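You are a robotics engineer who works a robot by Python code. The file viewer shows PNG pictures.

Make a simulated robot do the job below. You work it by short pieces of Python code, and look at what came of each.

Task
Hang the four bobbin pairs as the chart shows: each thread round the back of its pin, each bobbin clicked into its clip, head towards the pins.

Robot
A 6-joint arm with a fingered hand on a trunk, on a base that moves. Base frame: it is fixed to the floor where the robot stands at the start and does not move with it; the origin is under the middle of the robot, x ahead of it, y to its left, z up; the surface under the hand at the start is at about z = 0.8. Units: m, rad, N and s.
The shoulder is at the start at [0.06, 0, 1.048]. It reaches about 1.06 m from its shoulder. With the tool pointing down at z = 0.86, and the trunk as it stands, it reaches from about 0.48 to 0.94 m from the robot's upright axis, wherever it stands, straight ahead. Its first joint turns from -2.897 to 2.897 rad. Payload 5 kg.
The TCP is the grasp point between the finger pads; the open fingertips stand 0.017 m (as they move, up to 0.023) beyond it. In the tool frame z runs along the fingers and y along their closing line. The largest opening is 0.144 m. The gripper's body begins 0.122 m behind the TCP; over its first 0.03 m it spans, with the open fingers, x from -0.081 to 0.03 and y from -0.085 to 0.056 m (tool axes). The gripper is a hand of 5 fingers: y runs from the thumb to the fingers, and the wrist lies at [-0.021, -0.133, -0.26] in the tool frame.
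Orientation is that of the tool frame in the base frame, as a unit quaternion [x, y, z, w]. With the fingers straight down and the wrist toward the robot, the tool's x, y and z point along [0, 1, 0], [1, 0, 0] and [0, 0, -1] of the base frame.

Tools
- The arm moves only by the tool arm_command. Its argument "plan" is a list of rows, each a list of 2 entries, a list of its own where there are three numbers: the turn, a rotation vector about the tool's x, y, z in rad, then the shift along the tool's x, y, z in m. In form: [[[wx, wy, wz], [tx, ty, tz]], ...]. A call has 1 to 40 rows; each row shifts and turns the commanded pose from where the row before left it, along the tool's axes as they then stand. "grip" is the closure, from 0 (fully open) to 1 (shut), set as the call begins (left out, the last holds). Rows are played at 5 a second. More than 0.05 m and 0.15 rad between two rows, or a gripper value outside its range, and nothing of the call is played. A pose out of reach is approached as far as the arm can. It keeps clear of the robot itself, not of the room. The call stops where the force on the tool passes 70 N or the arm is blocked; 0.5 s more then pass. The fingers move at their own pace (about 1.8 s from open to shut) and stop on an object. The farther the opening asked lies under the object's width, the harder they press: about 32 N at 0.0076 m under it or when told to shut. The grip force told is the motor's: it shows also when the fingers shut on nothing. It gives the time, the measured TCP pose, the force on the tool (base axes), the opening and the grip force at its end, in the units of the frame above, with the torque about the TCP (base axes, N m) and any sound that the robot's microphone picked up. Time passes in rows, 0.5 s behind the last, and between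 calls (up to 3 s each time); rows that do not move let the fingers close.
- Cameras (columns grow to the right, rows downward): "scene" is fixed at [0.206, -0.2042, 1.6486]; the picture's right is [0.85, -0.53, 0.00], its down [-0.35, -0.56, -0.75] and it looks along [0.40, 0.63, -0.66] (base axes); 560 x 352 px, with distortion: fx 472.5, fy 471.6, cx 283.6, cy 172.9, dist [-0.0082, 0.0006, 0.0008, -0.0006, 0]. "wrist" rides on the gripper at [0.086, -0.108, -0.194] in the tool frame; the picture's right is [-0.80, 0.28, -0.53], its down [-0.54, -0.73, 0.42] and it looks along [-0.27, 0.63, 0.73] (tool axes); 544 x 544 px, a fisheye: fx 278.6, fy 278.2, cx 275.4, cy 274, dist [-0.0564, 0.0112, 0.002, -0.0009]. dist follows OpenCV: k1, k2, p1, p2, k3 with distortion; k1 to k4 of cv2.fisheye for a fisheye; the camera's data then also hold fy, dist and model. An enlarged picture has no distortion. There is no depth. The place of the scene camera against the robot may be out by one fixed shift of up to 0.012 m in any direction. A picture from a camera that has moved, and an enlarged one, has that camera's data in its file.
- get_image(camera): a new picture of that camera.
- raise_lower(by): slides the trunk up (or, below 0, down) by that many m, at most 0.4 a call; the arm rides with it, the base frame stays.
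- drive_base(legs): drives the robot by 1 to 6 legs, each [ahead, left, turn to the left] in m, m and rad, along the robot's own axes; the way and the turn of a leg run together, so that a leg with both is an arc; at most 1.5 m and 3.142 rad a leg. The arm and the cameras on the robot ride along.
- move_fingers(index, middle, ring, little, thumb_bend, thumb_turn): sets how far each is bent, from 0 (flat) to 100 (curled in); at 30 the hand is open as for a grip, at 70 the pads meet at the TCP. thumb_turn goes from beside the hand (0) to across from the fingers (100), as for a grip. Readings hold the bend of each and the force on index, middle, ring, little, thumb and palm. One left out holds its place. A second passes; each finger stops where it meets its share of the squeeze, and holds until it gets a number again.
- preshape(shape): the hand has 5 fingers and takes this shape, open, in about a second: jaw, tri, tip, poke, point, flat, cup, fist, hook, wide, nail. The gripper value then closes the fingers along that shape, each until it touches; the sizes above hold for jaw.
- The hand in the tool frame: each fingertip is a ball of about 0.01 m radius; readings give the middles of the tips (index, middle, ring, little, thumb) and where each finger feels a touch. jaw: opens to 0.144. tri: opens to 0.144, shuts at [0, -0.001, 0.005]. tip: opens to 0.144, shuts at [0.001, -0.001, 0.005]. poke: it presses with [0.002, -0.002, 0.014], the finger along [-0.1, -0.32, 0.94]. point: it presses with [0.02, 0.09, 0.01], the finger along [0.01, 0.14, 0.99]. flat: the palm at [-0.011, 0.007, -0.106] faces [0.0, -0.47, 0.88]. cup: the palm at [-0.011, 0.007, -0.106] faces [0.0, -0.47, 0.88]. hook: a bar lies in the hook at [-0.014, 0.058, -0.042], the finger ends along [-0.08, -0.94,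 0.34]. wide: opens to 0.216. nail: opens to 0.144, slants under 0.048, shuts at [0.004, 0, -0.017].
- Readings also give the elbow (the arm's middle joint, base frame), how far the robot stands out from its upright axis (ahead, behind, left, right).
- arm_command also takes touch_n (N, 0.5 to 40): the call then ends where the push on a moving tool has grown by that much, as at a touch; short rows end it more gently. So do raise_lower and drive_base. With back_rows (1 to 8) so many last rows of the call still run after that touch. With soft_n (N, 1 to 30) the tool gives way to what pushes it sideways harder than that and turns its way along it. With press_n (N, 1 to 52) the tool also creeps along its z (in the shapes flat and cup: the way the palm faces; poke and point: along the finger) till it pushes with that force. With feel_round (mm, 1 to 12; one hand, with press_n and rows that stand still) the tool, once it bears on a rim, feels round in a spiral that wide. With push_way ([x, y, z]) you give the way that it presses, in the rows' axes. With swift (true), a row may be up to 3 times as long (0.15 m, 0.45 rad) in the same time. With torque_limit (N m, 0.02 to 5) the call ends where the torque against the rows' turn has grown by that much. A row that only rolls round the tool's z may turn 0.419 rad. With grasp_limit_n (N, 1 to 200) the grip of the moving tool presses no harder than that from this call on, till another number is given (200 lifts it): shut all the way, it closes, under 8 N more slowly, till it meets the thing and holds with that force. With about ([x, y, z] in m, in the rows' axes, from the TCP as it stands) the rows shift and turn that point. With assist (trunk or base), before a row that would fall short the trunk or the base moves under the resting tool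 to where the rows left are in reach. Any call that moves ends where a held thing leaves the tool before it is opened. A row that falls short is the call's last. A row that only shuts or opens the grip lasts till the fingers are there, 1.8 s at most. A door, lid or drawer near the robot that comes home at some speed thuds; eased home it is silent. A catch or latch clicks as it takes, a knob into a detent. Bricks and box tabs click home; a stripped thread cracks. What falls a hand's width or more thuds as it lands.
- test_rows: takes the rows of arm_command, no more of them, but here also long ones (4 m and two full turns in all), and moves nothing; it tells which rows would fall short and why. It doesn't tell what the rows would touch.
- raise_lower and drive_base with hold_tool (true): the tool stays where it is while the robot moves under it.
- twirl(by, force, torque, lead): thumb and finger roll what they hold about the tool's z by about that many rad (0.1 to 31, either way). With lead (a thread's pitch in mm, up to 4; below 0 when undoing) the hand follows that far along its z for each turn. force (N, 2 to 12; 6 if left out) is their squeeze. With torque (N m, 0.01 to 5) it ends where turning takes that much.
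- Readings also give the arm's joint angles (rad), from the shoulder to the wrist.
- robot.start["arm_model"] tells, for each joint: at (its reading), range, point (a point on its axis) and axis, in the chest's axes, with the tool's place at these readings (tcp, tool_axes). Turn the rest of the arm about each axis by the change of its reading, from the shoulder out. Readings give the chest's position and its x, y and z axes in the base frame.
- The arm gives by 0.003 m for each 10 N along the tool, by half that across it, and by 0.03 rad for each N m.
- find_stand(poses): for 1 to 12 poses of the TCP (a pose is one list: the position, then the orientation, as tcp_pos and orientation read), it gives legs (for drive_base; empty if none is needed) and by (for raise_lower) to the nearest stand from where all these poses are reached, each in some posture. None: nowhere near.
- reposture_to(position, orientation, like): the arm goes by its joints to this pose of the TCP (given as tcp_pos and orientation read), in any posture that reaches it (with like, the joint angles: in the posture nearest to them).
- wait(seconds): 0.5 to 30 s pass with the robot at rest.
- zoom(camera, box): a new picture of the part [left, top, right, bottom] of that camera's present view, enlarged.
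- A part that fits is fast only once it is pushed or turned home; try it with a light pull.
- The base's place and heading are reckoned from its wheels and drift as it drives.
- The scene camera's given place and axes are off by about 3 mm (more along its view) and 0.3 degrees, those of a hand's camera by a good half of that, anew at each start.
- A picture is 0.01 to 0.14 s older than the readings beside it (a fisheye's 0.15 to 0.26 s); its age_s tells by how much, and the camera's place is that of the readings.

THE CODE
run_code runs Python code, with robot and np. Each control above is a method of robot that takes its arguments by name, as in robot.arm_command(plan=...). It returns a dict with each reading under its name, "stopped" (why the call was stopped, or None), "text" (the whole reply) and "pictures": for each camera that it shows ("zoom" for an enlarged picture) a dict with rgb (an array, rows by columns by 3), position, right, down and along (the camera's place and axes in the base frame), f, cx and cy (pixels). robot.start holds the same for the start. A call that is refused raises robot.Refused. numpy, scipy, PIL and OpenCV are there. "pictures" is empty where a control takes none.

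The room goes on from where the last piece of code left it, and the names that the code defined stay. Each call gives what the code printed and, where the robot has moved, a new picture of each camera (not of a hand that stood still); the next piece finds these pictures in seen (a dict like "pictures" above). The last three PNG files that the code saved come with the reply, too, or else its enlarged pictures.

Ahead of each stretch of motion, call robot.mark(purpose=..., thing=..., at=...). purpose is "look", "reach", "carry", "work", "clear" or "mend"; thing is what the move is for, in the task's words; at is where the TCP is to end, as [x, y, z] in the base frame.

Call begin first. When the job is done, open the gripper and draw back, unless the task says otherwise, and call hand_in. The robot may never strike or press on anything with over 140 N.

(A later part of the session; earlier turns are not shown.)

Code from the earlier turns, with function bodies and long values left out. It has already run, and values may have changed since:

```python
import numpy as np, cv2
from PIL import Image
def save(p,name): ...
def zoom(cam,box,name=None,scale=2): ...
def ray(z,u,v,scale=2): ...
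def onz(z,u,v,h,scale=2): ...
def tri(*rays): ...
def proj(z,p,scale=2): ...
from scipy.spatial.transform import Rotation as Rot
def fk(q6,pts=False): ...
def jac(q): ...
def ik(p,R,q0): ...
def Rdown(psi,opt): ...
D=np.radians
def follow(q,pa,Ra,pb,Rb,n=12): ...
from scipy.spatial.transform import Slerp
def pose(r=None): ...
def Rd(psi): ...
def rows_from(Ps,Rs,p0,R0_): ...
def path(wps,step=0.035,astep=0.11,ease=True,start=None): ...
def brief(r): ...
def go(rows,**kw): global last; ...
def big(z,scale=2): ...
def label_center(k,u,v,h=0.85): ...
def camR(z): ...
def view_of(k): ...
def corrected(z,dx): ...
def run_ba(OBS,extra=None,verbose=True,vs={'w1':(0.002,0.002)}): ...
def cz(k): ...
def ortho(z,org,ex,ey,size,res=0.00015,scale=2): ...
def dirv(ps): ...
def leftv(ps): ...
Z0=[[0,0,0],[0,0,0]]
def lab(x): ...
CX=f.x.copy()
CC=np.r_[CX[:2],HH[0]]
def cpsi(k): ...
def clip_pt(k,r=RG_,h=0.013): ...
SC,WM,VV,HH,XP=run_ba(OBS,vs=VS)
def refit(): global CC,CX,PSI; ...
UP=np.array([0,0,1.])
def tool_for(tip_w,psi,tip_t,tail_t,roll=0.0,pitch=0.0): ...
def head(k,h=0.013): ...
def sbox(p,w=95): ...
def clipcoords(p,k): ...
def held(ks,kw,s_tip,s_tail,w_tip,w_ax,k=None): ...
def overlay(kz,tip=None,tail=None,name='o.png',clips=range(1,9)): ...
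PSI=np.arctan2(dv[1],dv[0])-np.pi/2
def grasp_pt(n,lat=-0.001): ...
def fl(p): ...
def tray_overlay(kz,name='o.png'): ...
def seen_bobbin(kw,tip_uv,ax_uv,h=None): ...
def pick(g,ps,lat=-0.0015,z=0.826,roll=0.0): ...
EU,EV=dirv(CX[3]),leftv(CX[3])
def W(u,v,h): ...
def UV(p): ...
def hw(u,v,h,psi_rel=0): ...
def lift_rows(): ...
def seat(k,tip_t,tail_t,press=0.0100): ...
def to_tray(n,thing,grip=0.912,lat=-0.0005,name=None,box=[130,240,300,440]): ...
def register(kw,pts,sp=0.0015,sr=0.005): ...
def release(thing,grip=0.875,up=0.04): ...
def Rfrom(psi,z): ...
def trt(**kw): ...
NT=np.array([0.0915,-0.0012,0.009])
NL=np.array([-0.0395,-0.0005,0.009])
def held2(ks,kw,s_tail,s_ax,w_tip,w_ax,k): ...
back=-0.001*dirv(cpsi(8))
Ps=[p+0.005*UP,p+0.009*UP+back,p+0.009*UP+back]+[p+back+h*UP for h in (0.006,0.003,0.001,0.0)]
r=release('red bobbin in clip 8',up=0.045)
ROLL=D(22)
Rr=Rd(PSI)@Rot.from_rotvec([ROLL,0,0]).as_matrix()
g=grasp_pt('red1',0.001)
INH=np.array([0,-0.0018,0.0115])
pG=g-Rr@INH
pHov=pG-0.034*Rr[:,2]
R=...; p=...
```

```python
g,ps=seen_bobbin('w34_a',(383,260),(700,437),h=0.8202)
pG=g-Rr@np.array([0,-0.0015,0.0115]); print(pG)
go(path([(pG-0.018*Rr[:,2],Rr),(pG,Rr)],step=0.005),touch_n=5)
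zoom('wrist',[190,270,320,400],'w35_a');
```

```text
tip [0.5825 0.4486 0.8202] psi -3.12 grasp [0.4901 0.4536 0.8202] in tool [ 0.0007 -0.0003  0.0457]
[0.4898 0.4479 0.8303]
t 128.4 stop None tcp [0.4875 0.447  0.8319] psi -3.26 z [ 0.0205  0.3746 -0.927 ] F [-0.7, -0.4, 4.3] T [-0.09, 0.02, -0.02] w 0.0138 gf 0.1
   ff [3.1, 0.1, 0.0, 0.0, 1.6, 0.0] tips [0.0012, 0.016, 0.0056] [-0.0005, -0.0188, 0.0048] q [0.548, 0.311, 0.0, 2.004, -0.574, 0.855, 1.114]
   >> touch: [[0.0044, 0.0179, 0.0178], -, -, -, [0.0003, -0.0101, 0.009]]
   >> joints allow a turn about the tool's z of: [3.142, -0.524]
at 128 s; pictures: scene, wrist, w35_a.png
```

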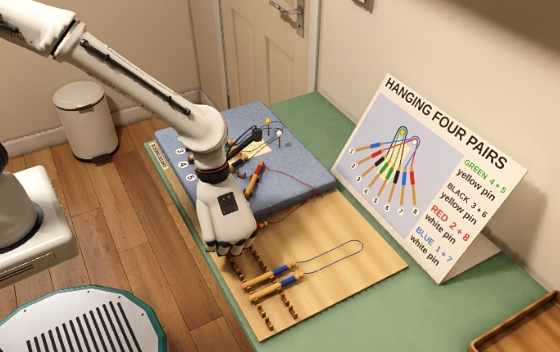

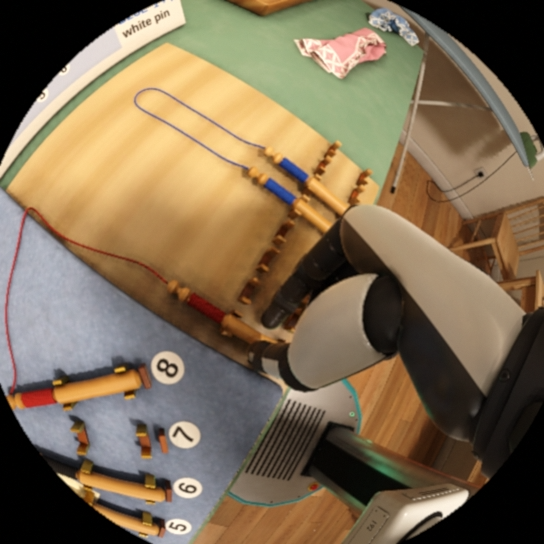

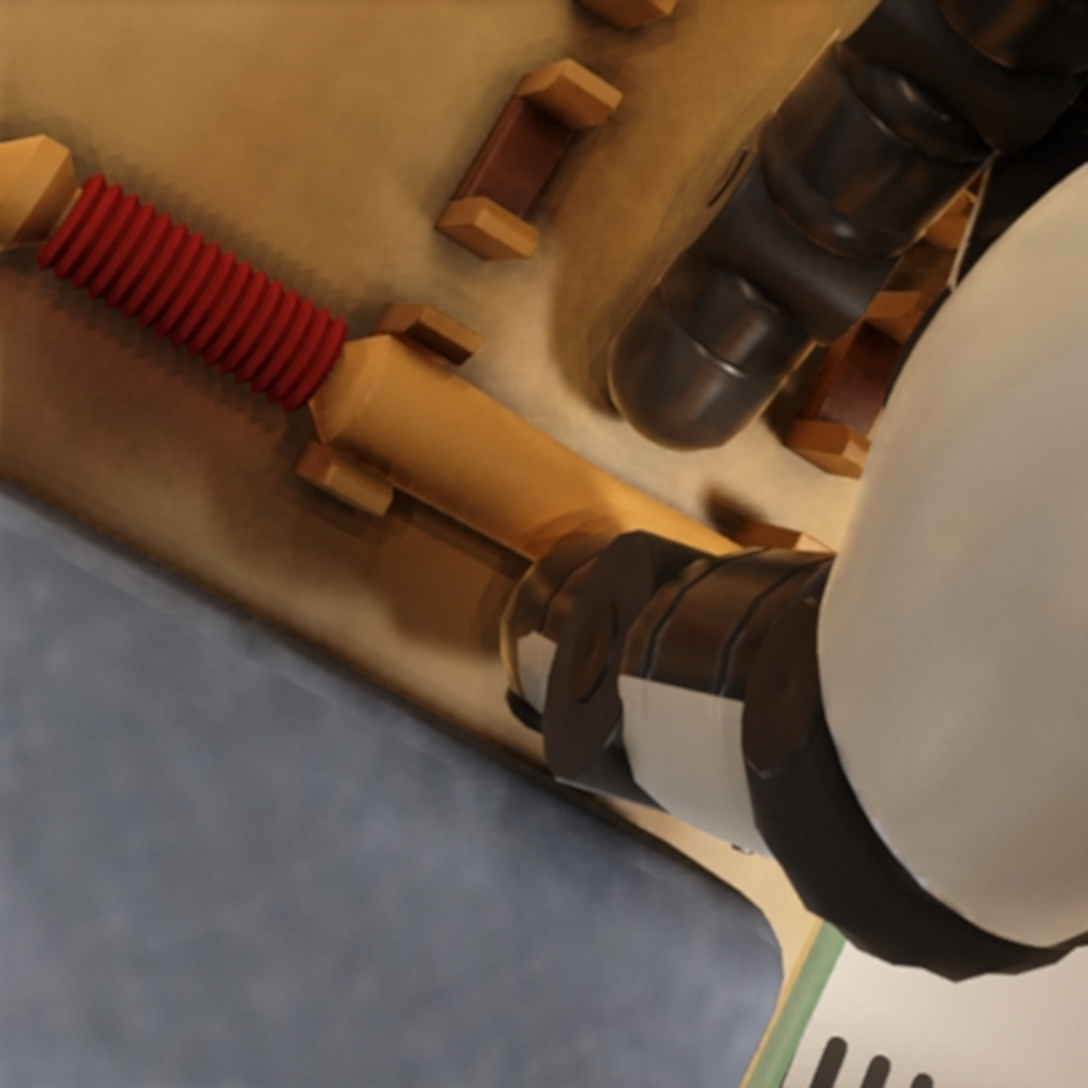

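```python
go([[[-0.035,0,0],[0,-0.0006,0.0002]]],about=[0,0.018,0.018],touch_n=6)
go([Z0,Z0],grip=1.0,grasp_limit_n=15)
zoom('wrist',[150,240,310,400],'w36_a');
```

```text
t 129.1 stop None tcp [0.4892 0.4472 0.8324] psi -3.28 z [ 0.0215  0.3405 -0.94  ] F [-2.0, 0.7, 2.4] T [-0.03, 0.03, 0.01] w 0.0138 gf 0.0
   ff [2.5, 0.1, 0.0, 0.0, 0.8, 0.0] tips [0.0014, 0.0155, 0.0062] [0.0006, -0.0179, 0.0042] q [0.529, 0.3, 0.0, 2.021, -0.623, 0.841, 1.178]
   >> touch: [[0.0054, 0.0186, 0.0181], -, -, -, [-0.0004, -0.0087, 0.0092]]
   >> joints allow a turn about the tool's z of: [3.142, -0.524]
t 130.6 stop None tcp [0.4886 0.4477 0.8308] psi -3.39 z [ 0.022   0.3441 -0.9387] F [-0.1, -0.2, -0.6] T [-0.02, 0.02, -0.01] w 0.0091 gf 14.7
   ff [11.8, 0.1, 0.0, 0.1, 11.9, 0.1] tips [0.002, 0.0083, 0.0047] [-0.0002, -0.0166, 0.0029] q [0.529, 0.302, 0.0, 2.021, -0.623, 0.84, 1.18]
   >> mean force: [-0.1, -0.9, 0.91]
   >> touch: [[0.002, 0.0022, 0.0086], -, -, -, [-0.0006, -0.0087, 0.007]]
   >> joints allow a turn about the tool's z of: [3.142, -0.524]
at 131 s; pictures: scene, wrist, w36_a.png
```

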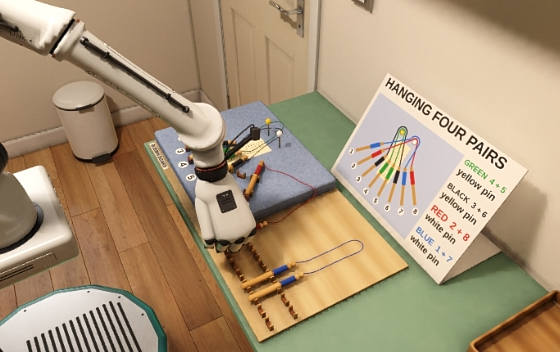

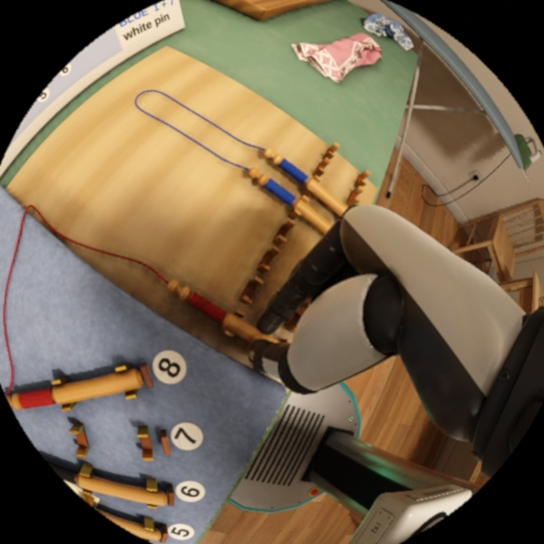

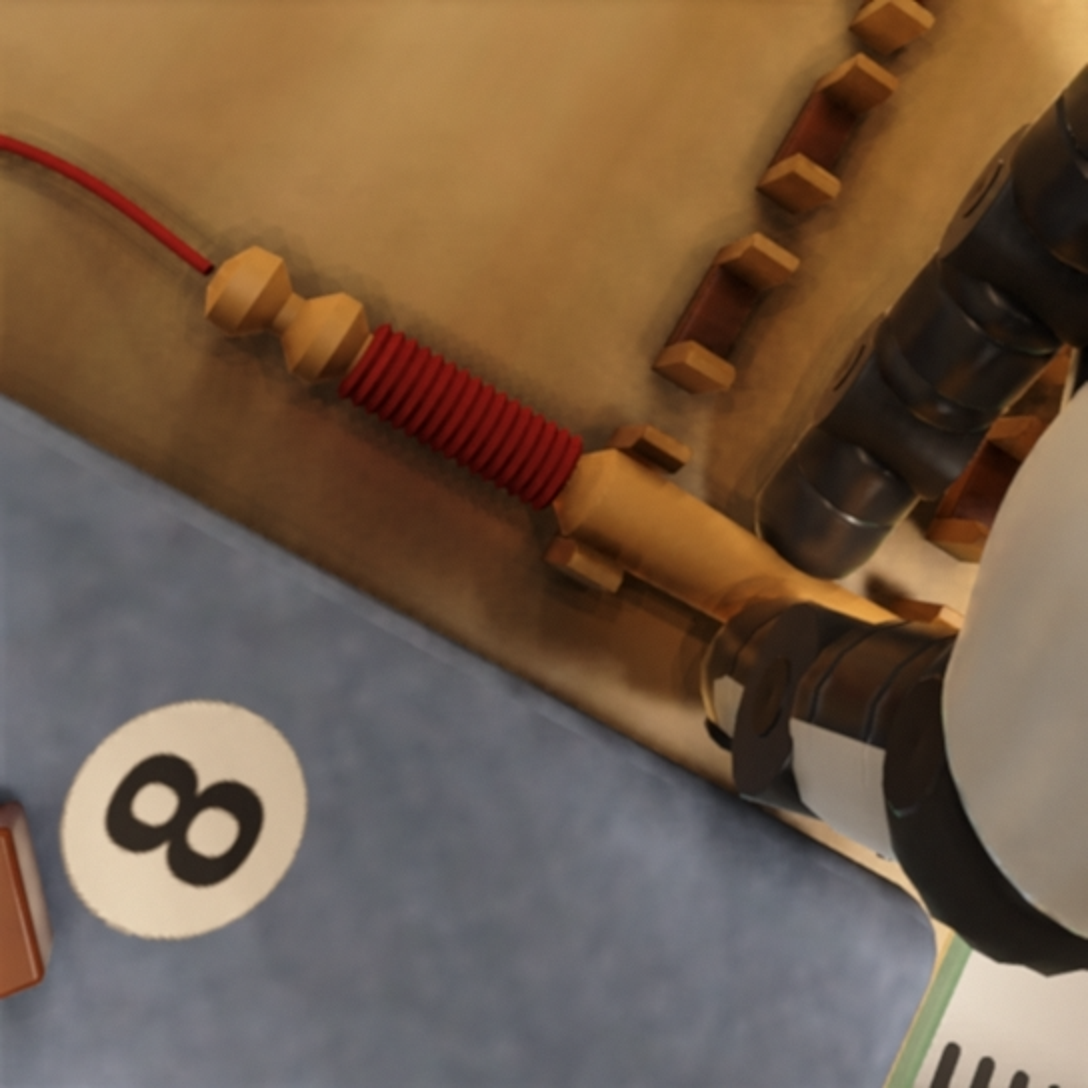

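```python
p,R=pose()
robot.mark(purpose='carry',thing='left red bobbin, thread round the white pin',at=fl(tool_for(head(2),cpsi(2),NT,NL)[0]))
go(rows_from([p+0.004*UP,p+0.009*UP,p+0.013*UP],[R]*3,p,R))
a=zoom('wrist',[200,290,300,390],'w37_a')
last=robot.wait(seconds=2); brief(last)
b=zoom('wrist',[200,290,300,390],'w37_b')
d=np.abs(a['rgb'].astype(float)-b['rgb'].astype(float)).mean(2)
Image.fromarray(np.clip(d*6,0,255).astype(np.uint8)).resize((1088,1088)).save('o.png')
```

```text
t 131.6 stop None tcp [0.4892 0.4471 0.8439] psi -3.28 z [ 0.0216  0.3442 -0.9387] F [0.8, 1.0, 0.3] T [0.02, -0.03, -0.02] w 0.0091 gf 15.2
   ff [11.8, 0.1, 0.0, 0.0, 12.1, 0.0] tips [0.002, 0.0083, 0.0047] [-0.0002, -0.0166, 0.0029] q [0.531, 0.281, 0.0, 2.012, -0.618, 0.871, 1.15]
   >> touch: [[0.0016, 0.0016, 0.0078], -, -, -, [-0.0001, -0.0092, 0.0076]]
   >> joints allow a turn about the tool's z of: [3.142, -0.524]
t 133.6 stop None tcp [0.4891 0.4471 0.8437] psi -3.28 z [ 0.0216  0.3442 -0.9387] F [0.5, 0.0, -0.2] T [0.0, 0.0, 0.02] w 0.0091 gf 15.0
   ff [11.8, 0.0, 0.1, 0.0, 12.1, 0.0] tips [0.002, 0.0083, 0.0047] [-0.0002, -0.0166, 0.0029] q [0.531, 0.281, 0.0, 2.012, -0.618, 0.871, 1.15]
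   >> mean force: [0.06, -0.11, -0.1]
   >> touch: [[0.0016, 0.0018, 0.0081], -, -, -, [-0.0002, -0.0091, 0.0078]]
at 134 s; pictures: scene, wrist, w37_a.png, w37_b.png, o.png
```

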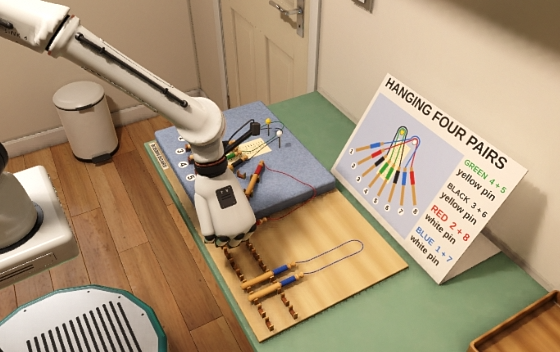

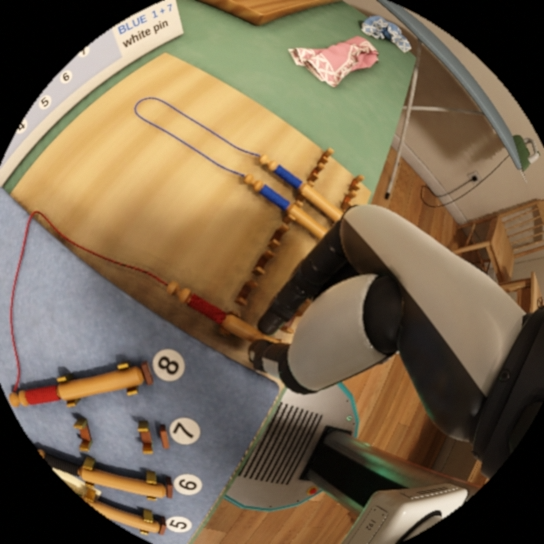

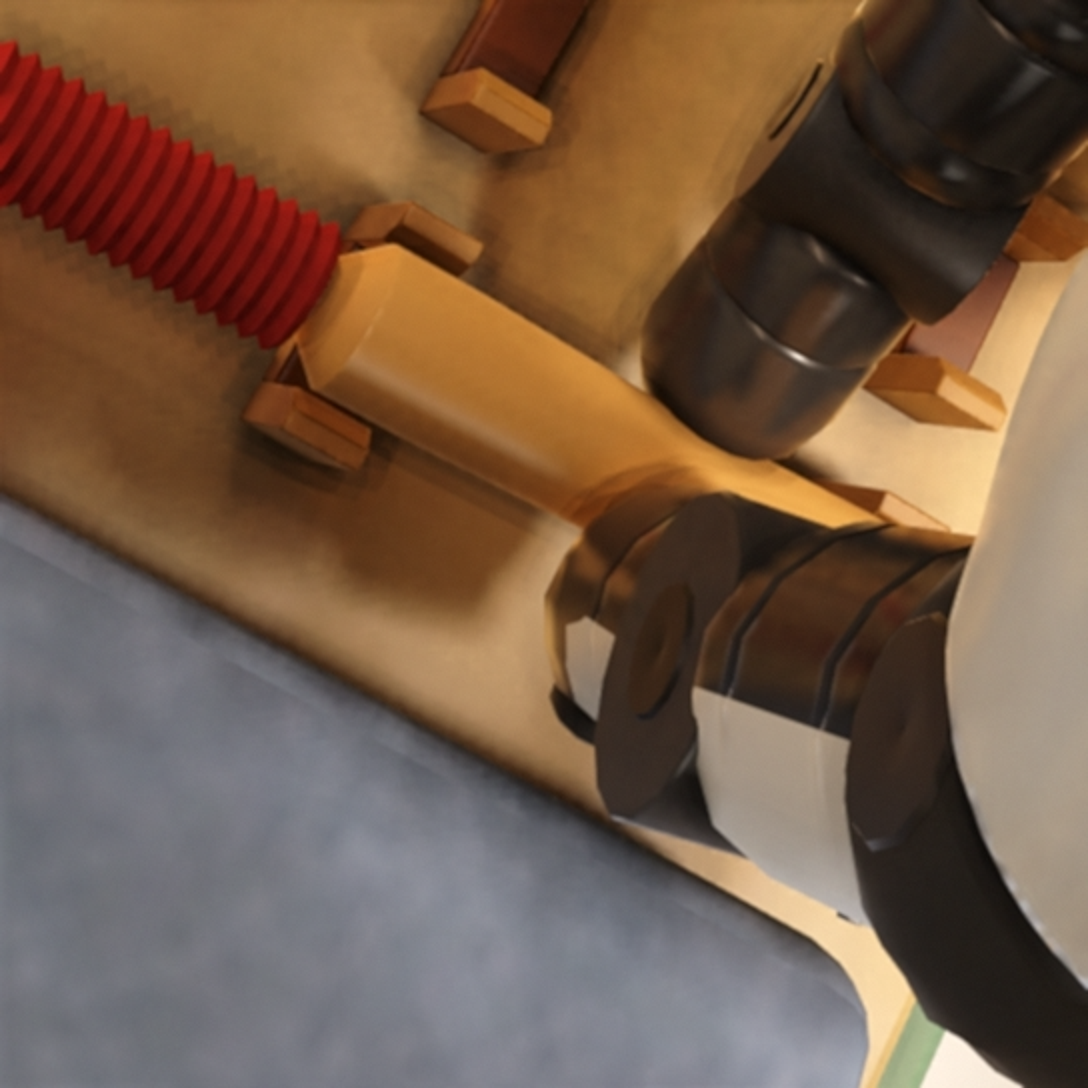

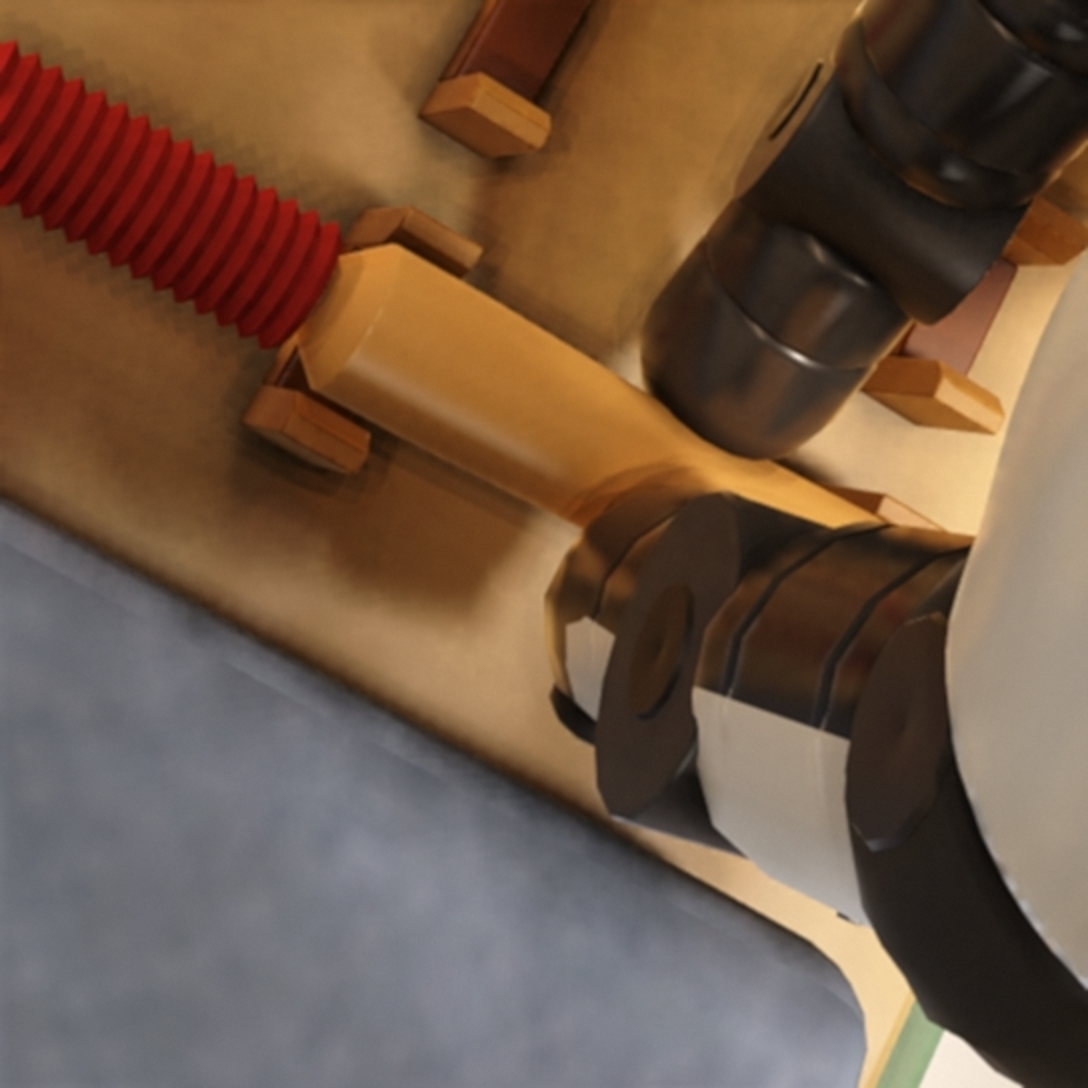

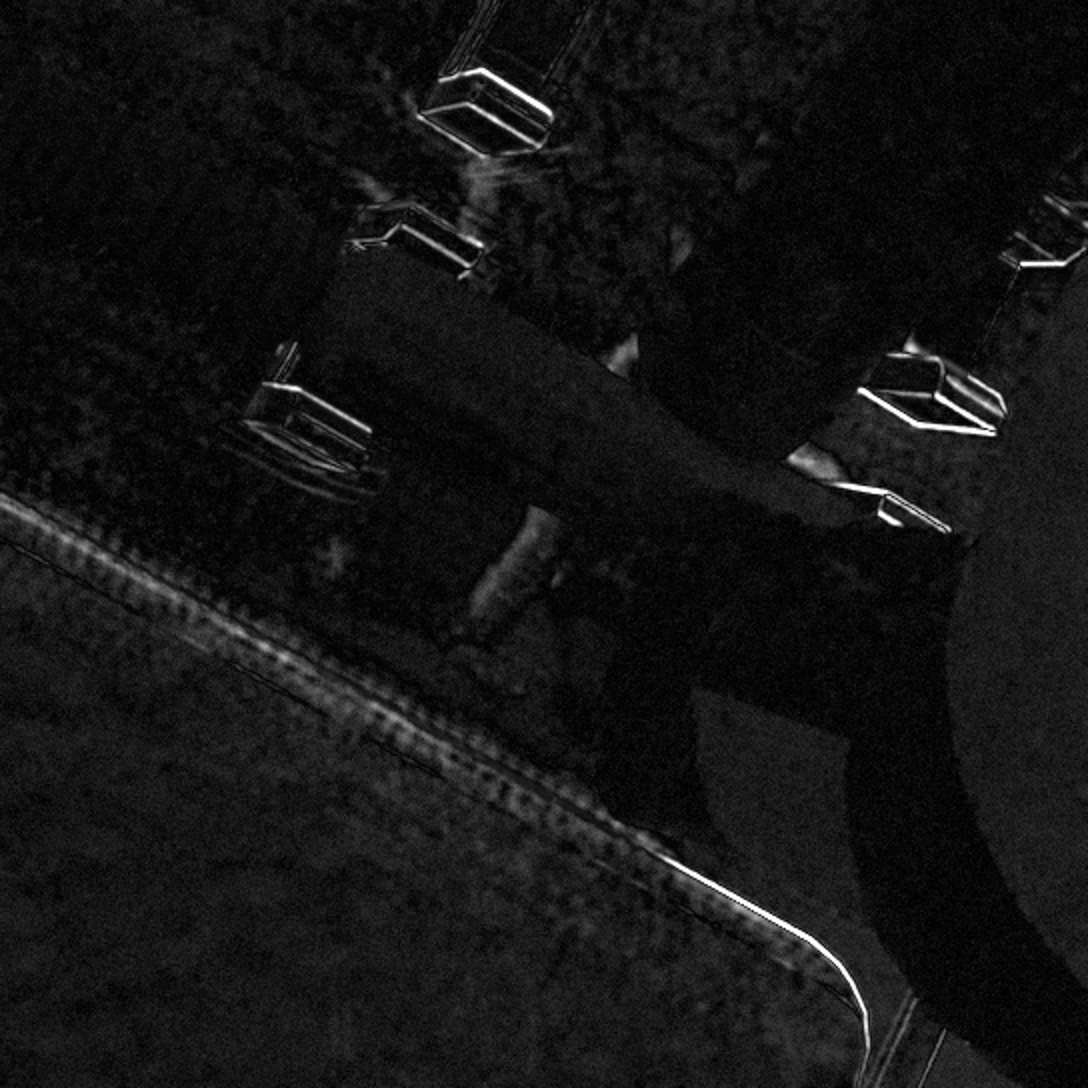

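```python
NT=np.array([0.0935,-0.0045,0.0125]); NL=np.array([-0.0375,-0.003,0.012])
p,R=pose()
def hwr(u,v,h,psi_rel=0,roll=0): return tool_for(W(u,v,h),CX[3]+D(psi_rel),NT,NL,roll=D(roll))
A=[(p+0.02*UP-0.003*EV,R),hwr(-0.125,-0.24,0.08,0,12),hwr(-0.07,-0.185,0.2,0,3),hw(-0.02,-0.115,0.268),hw(0.02,-0.075,0.262)]
rows=path(A,step=0.026); print(len(rows))
go(rows)
zoom('scene',[200,50,360,210],'s38')
zoom('wrist',[120,255,280,415],'w38_a')
zoom('scene',sbox(pose()[0]+0.03*EU,90),'s38c');
```

```text
18
t 138.9 stop stopped in row 18: the held thing left the tool; the commanded pose is now the measured one tcp [0.6638 0.6075 1.12  ] psi -4.01 z [ 0.0021  0.0019 -1.    ] F [0.6, -0.4, -0.3] T [-0.02, 0.01, 0.02] w 0.0 gf 0.0
   ff [0.0, 0.0, 0.0, 0.0, 0.1, 0.0] tips [0.0023, 0.0074, 0.0057] [-0.0001, -0.0132, 0.0047] q [-0.03, 0.415, 0.0, 1.187, -1.286, 1.965, 1.033]
   >> joints allow a turn about the tool's z of: [0.524, -3.316]
   >> heard: thud
   >> stopped in row 18: the held thing left the tool; the commanded pose is now the measured one
at 139 s; pictures: scene, wrist, s38.png, w38_a.png, s38c.png
```

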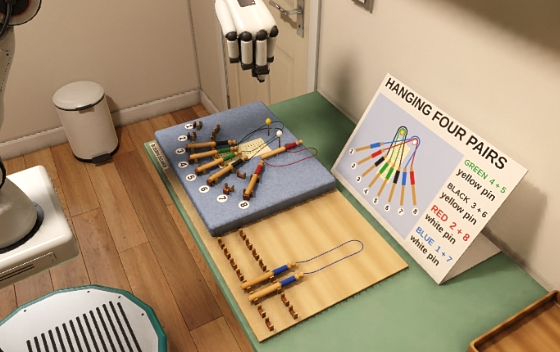

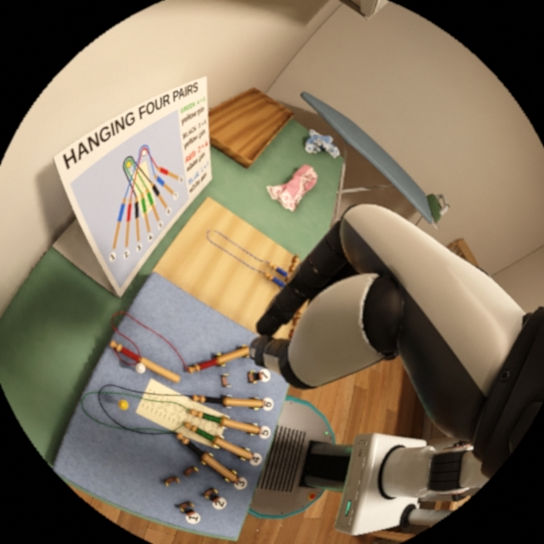

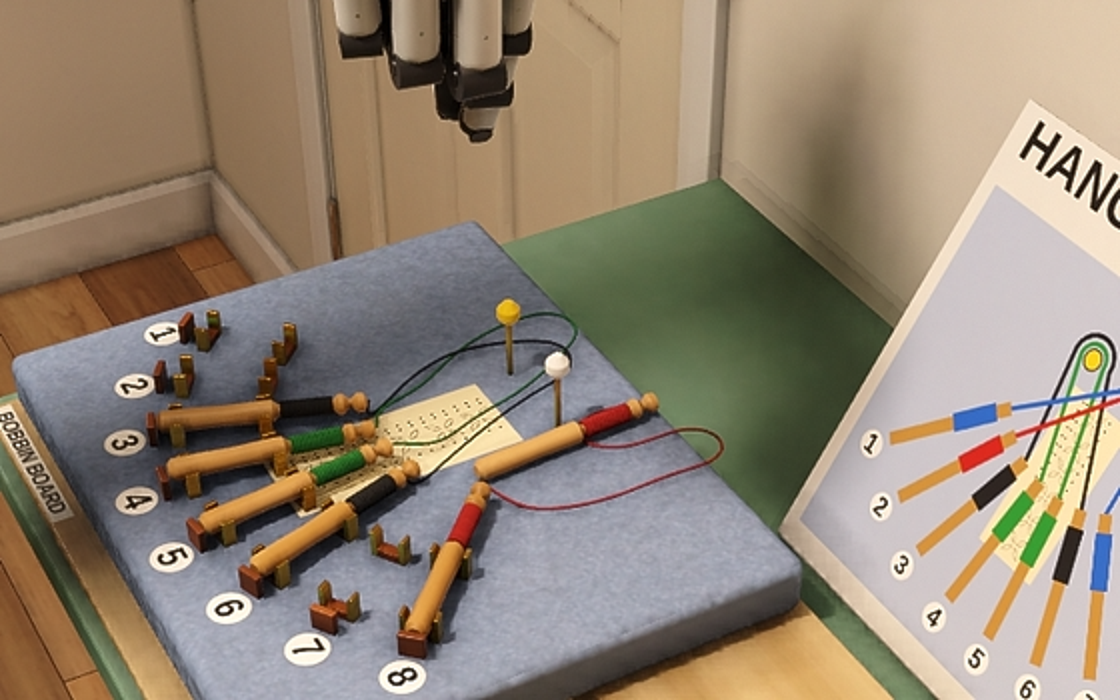

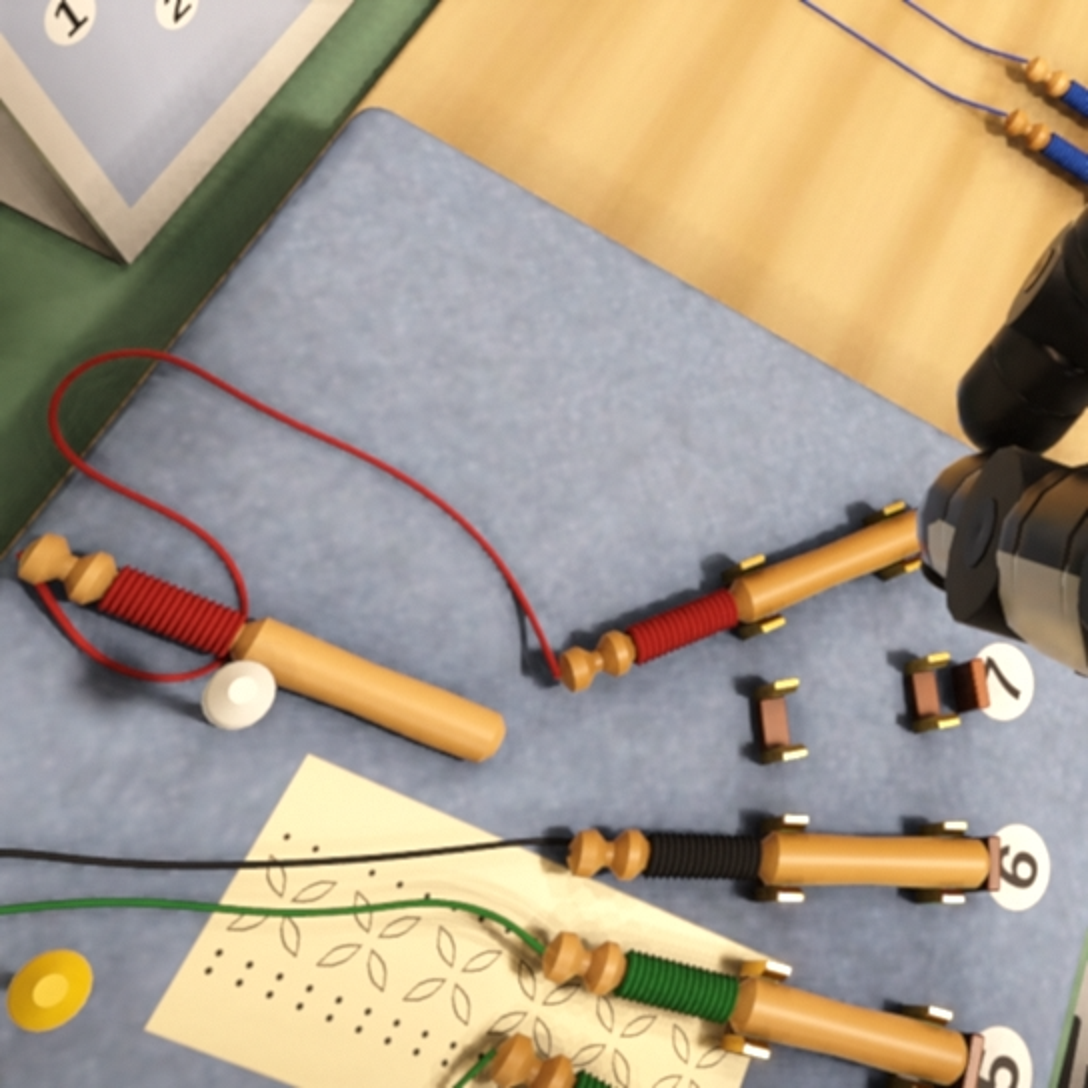

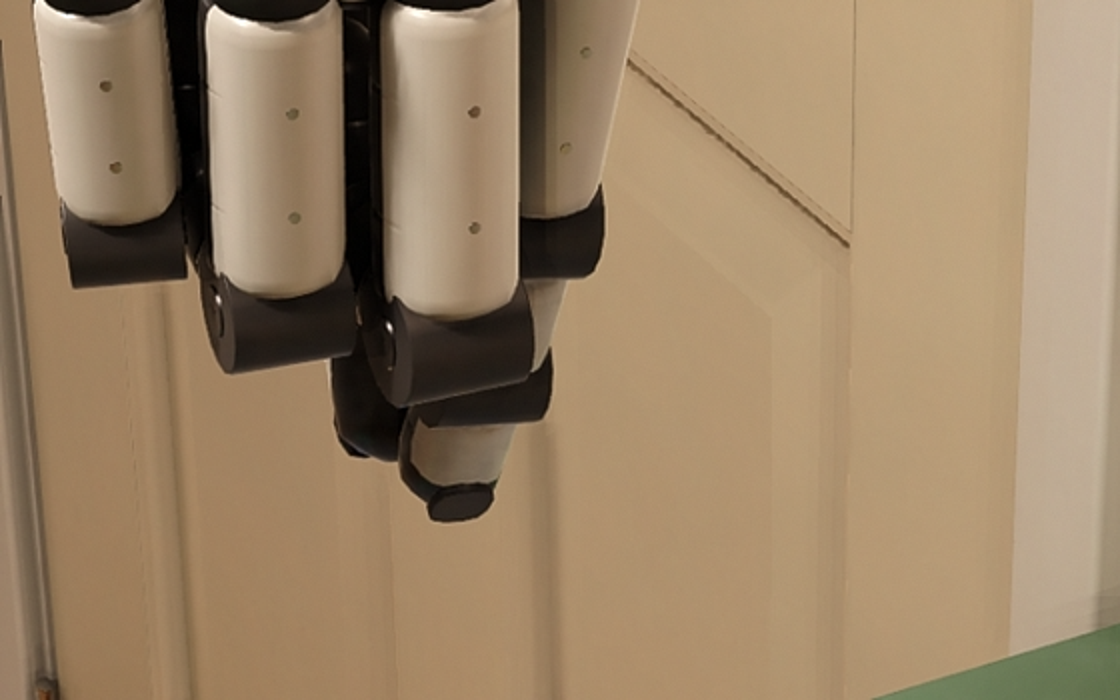

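```python
zoom('wrist',[100,300,200,400],'w38_b')
zoom('scene',[240,120,330,176],'s38d');
```

```text
at 139 s; pictures: w38_b.png, s38d.png
```

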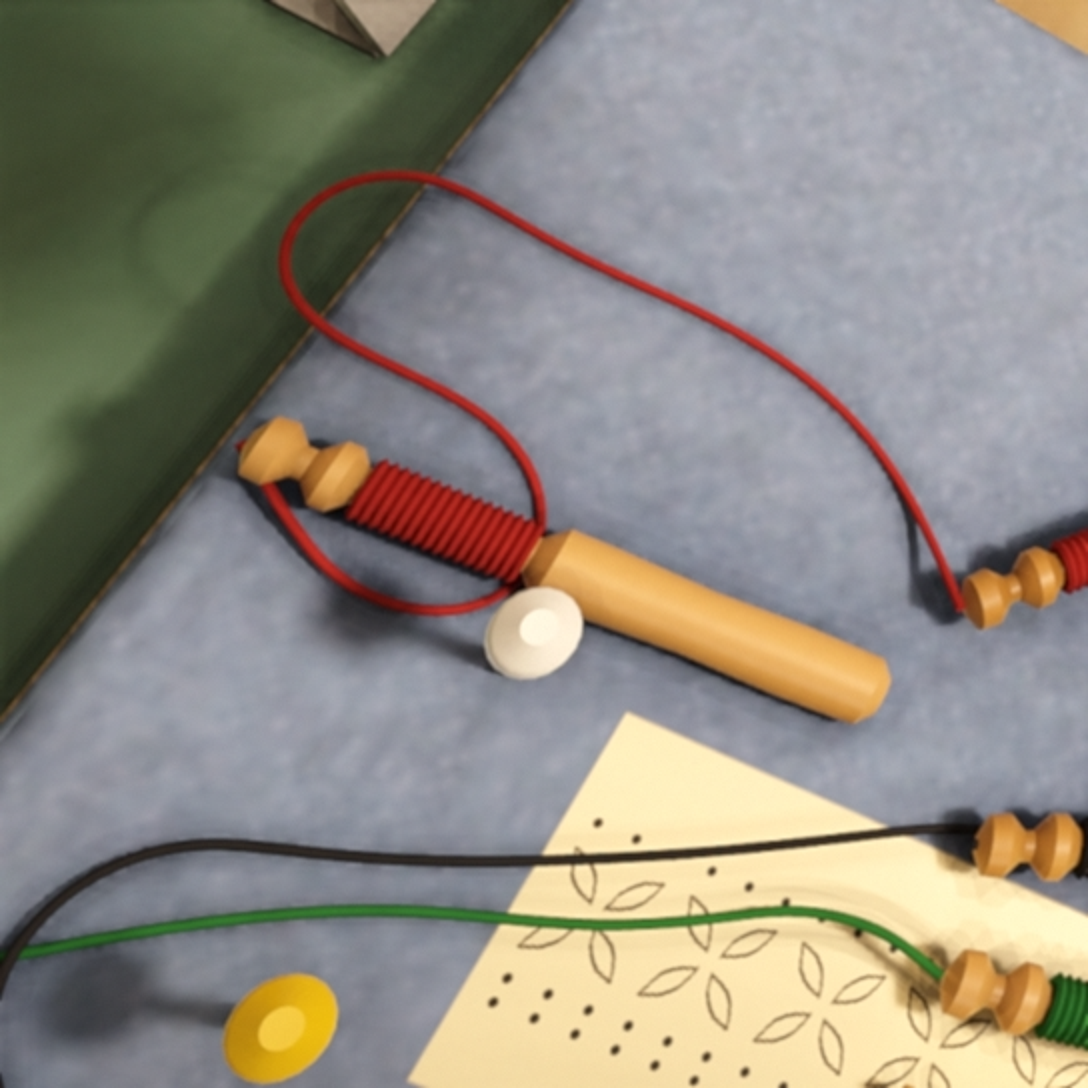

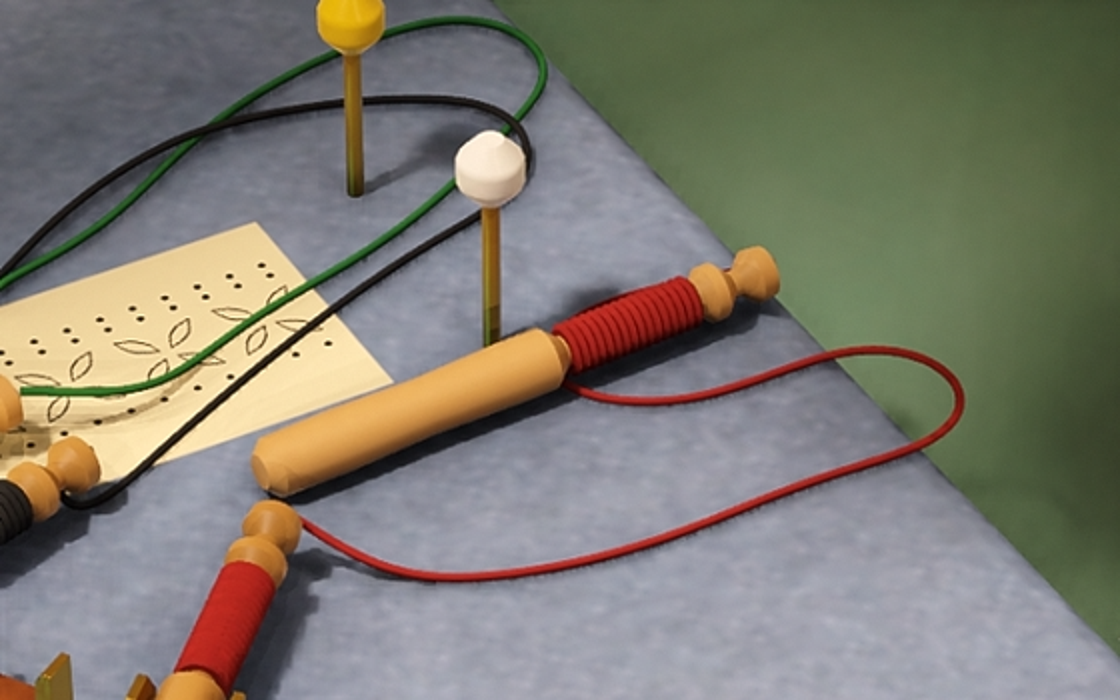

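```python
t,tl,_,_=held('s38d','w38_b',(779,266),(260,471),(241,447),(720,636))
print(UV(t),UV(tl))
zs=cz('s38d'); h7=HH[0]+0.0069
t=onz(zs,779,266,h7); tl=onz(zs,260,471,h7); print(UV(t),UV(tl),np.linalg.norm(t-tl))
e=(t-tl)/np.linalg.norm(t-tl); psF=np.arctan2(e[1],e[0]); gF=tl+0.0385*e; print(np.degrees(psF),gF,UV(gF))
robot.mark(purpose='mend',thing='fallen red bobbin',at=fl(gF))
last=robot.preshape(shape='nail'); brief(last); print(last['fingertips'])
go(path([(gF+0.10*UP-0.004*e,Rd(psF)),(gF+0.045*UP-0.004*e,Rd(psF))],step=0.025),grip=0.83); print(last['fingertips'],last['bend'])
zoom('wrist',[150,240,330,420],'w39_a')
zoom('scene',[225,110,315,166],'s39');
```

```text
tip [0.8033 0.6291 0.8546] err 0.0011 tail [0.6724 0.6303 0.8534] len 0.1309 
 tool: tip [ 0.1372 -0.0308  0.2657] tail [ 0.0065 -0.0228  0.2667]
[ 0.0633 -0.0471  0.0081] [-0.0674 -0.0534  0.0068]
[ 0.0652 -0.046   0.0069] [-0.0675 -0.0535  0.0069] 0.13286963575000232
-0.09890407393441461 [0.7109 0.6302 0.8535] [-0.029  -0.0514  0.0069]
t 139.8 stop None tcp [0.6639 0.6076 1.12  ] psi -4.01 z [ 0.002  -0.0001 -1.    ] F [0.7, -0.1, 0.3] T [0.01, 0.02, 0.01] w 0.1336 gf 0.0
   ff [0.0, 0.1, 0.1, 0.1, 0.1, 0.1] tips [-0.0001, 0.0754, 0.0052] [0.0002, -0.0806, 0.003] q [-0.03, 0.415, 0.0, 1.187, -1.286, 1.967, 1.033]
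[[-0.0001, 0.0754, 0.0052], [-0.0131, -0.0046, -0.0672], [-0.0357, -0.0106, -0.0782], [-0.0514, -0.0123, -0.089], [0.0002, -0.0806, 0.003]]
t 142.7 stop None tcp [0.7068 0.6283 0.8967] psi 0.00 z [-0.004 -0.    -1.   ] F [-0.1, 0.4, -0.5] T [0.04, 0.01, 0.0] w 0.0238 gf 0.1
   ff [0.0, 0.0, 0.1, 0.1, 0.0, 0.1] tips [0.0027, 0.0229, -0.0157] [0.0027, -0.025, -0.0179] q [-0.061, 0.634, 0.0, 1.407, -1.112, 1.473, 1.491]
   >> joints allow a turn about the tool's z of: [1.047, -1.222]
[[0.0027, 0.0229, -0.0157], [-0.0127, -0.0056, -0.0673], [-0.0351, -0.01, -0.0789], [-0.0514, -0.0123, -0.089], [0.0027, -0.025, -0.0179]] [72.0, 93.0, 95.0, 96.0, 48.0, 100.0]
at 143 s; pictures: scene, wrist, w39_a.png, s39.png
```

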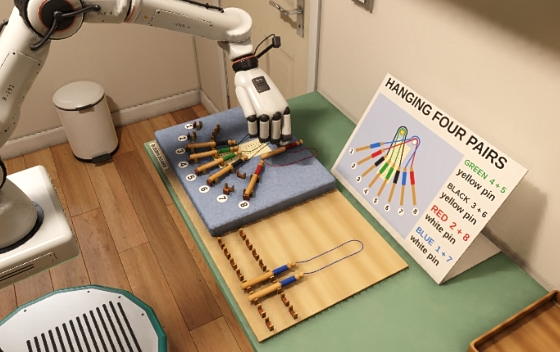

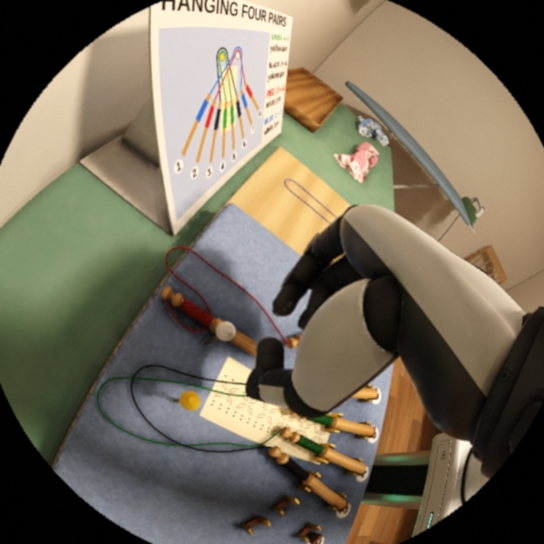

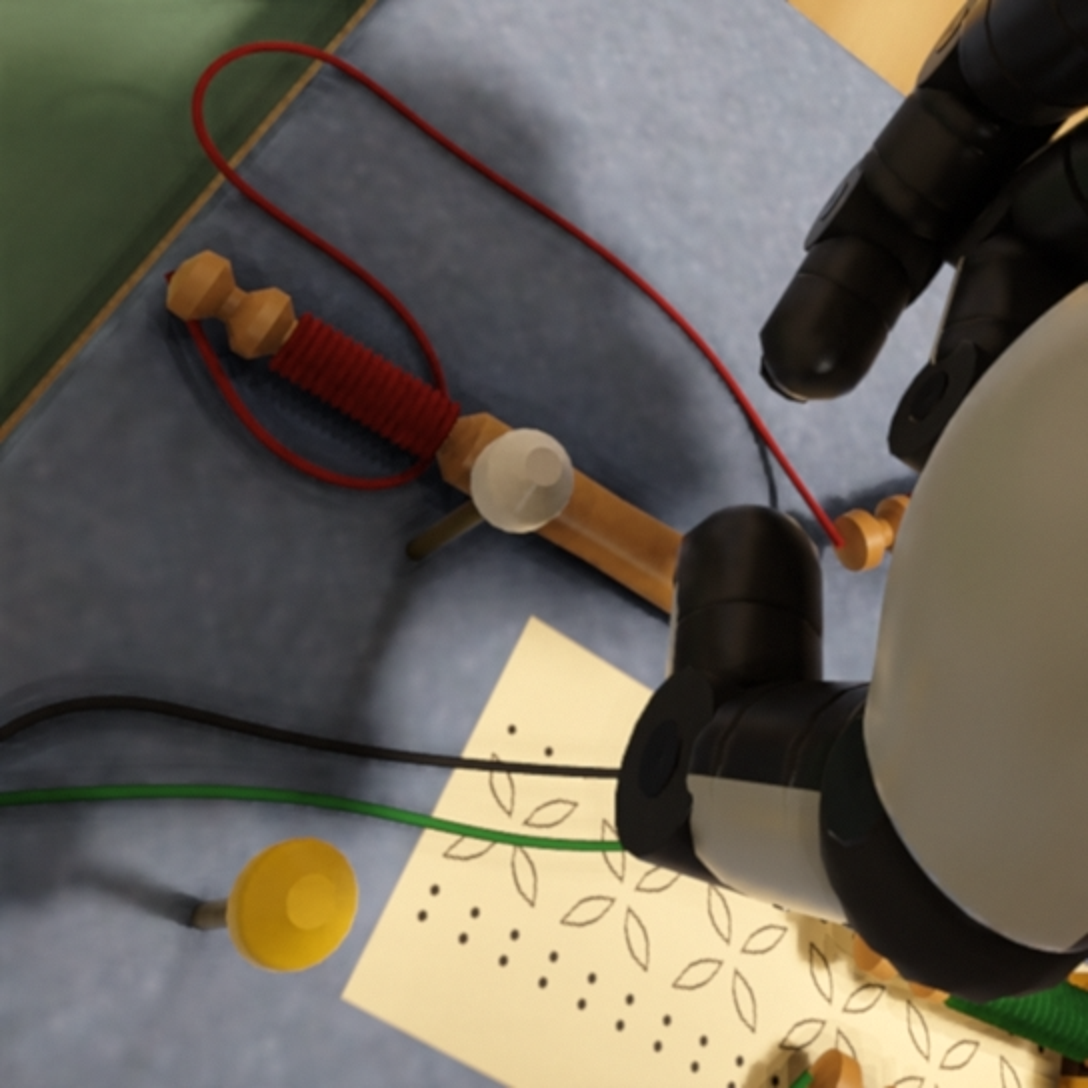

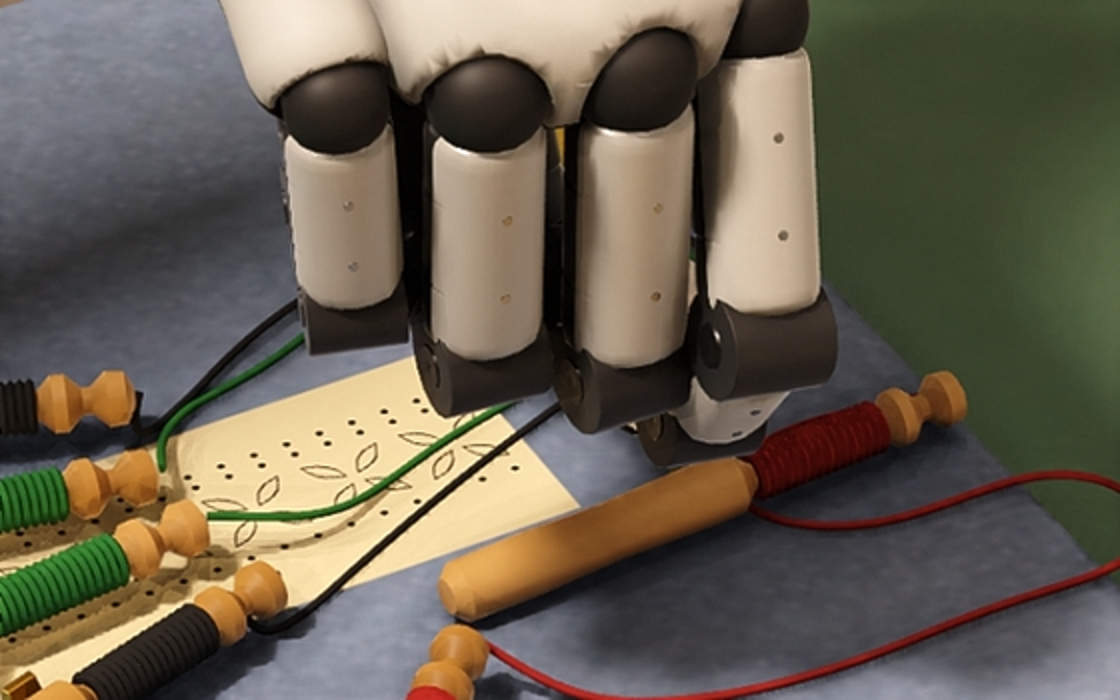

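```python
z=cz('w39_a'); t=onz(z,170,275,h7); a=onz(z,630,556,h7); e=(t-a)/np.linalg.norm(t-a); gF=t-0.0925*e; psF=np.arctan2(e[1],e[0])
p,R=pose(); print(gF,np.degrees(psF),R.T@(gF-p))
q=gF-0.0027*e-0.001*leftv(psF); q[2]=0.8505
go(path([(q+0.02*UP,Rd(psF)),(q,Rd(psF))],step=0.006),touch_n=3)
zoom('wrist',[190,250,340,400],'w40_a')
zoom('scene',[225,120,315,176],'s40');
```

```text
[0.7113 0.6323 0.8535] -1.4463691397349403 [ 0.0047 -0.004   0.0432]
t 145.1 stop None tcp [0.7085 0.6321 0.8528] psi -1.60 z [ 0.0019 -0.006  -1.    ] F [0.7, 0.3, 0.0] T [0.01, 0.0, 0.01] w 0.0238 gf 0.0
   ff [0.1, 0.0, 0.0, 0.1, 0.0, 0.0] tips [0.0027, 0.0229, -0.0157] [0.0027, -0.025, -0.0179] q [-0.07, 0.702, 0.0, 1.414, -1.11, 1.422, 1.59]
   >> joints allow a turn about the tool's z of: [1.047, -1.222]
at 145 s; pictures: scene, wrist, w40_a.png, s40.png
```

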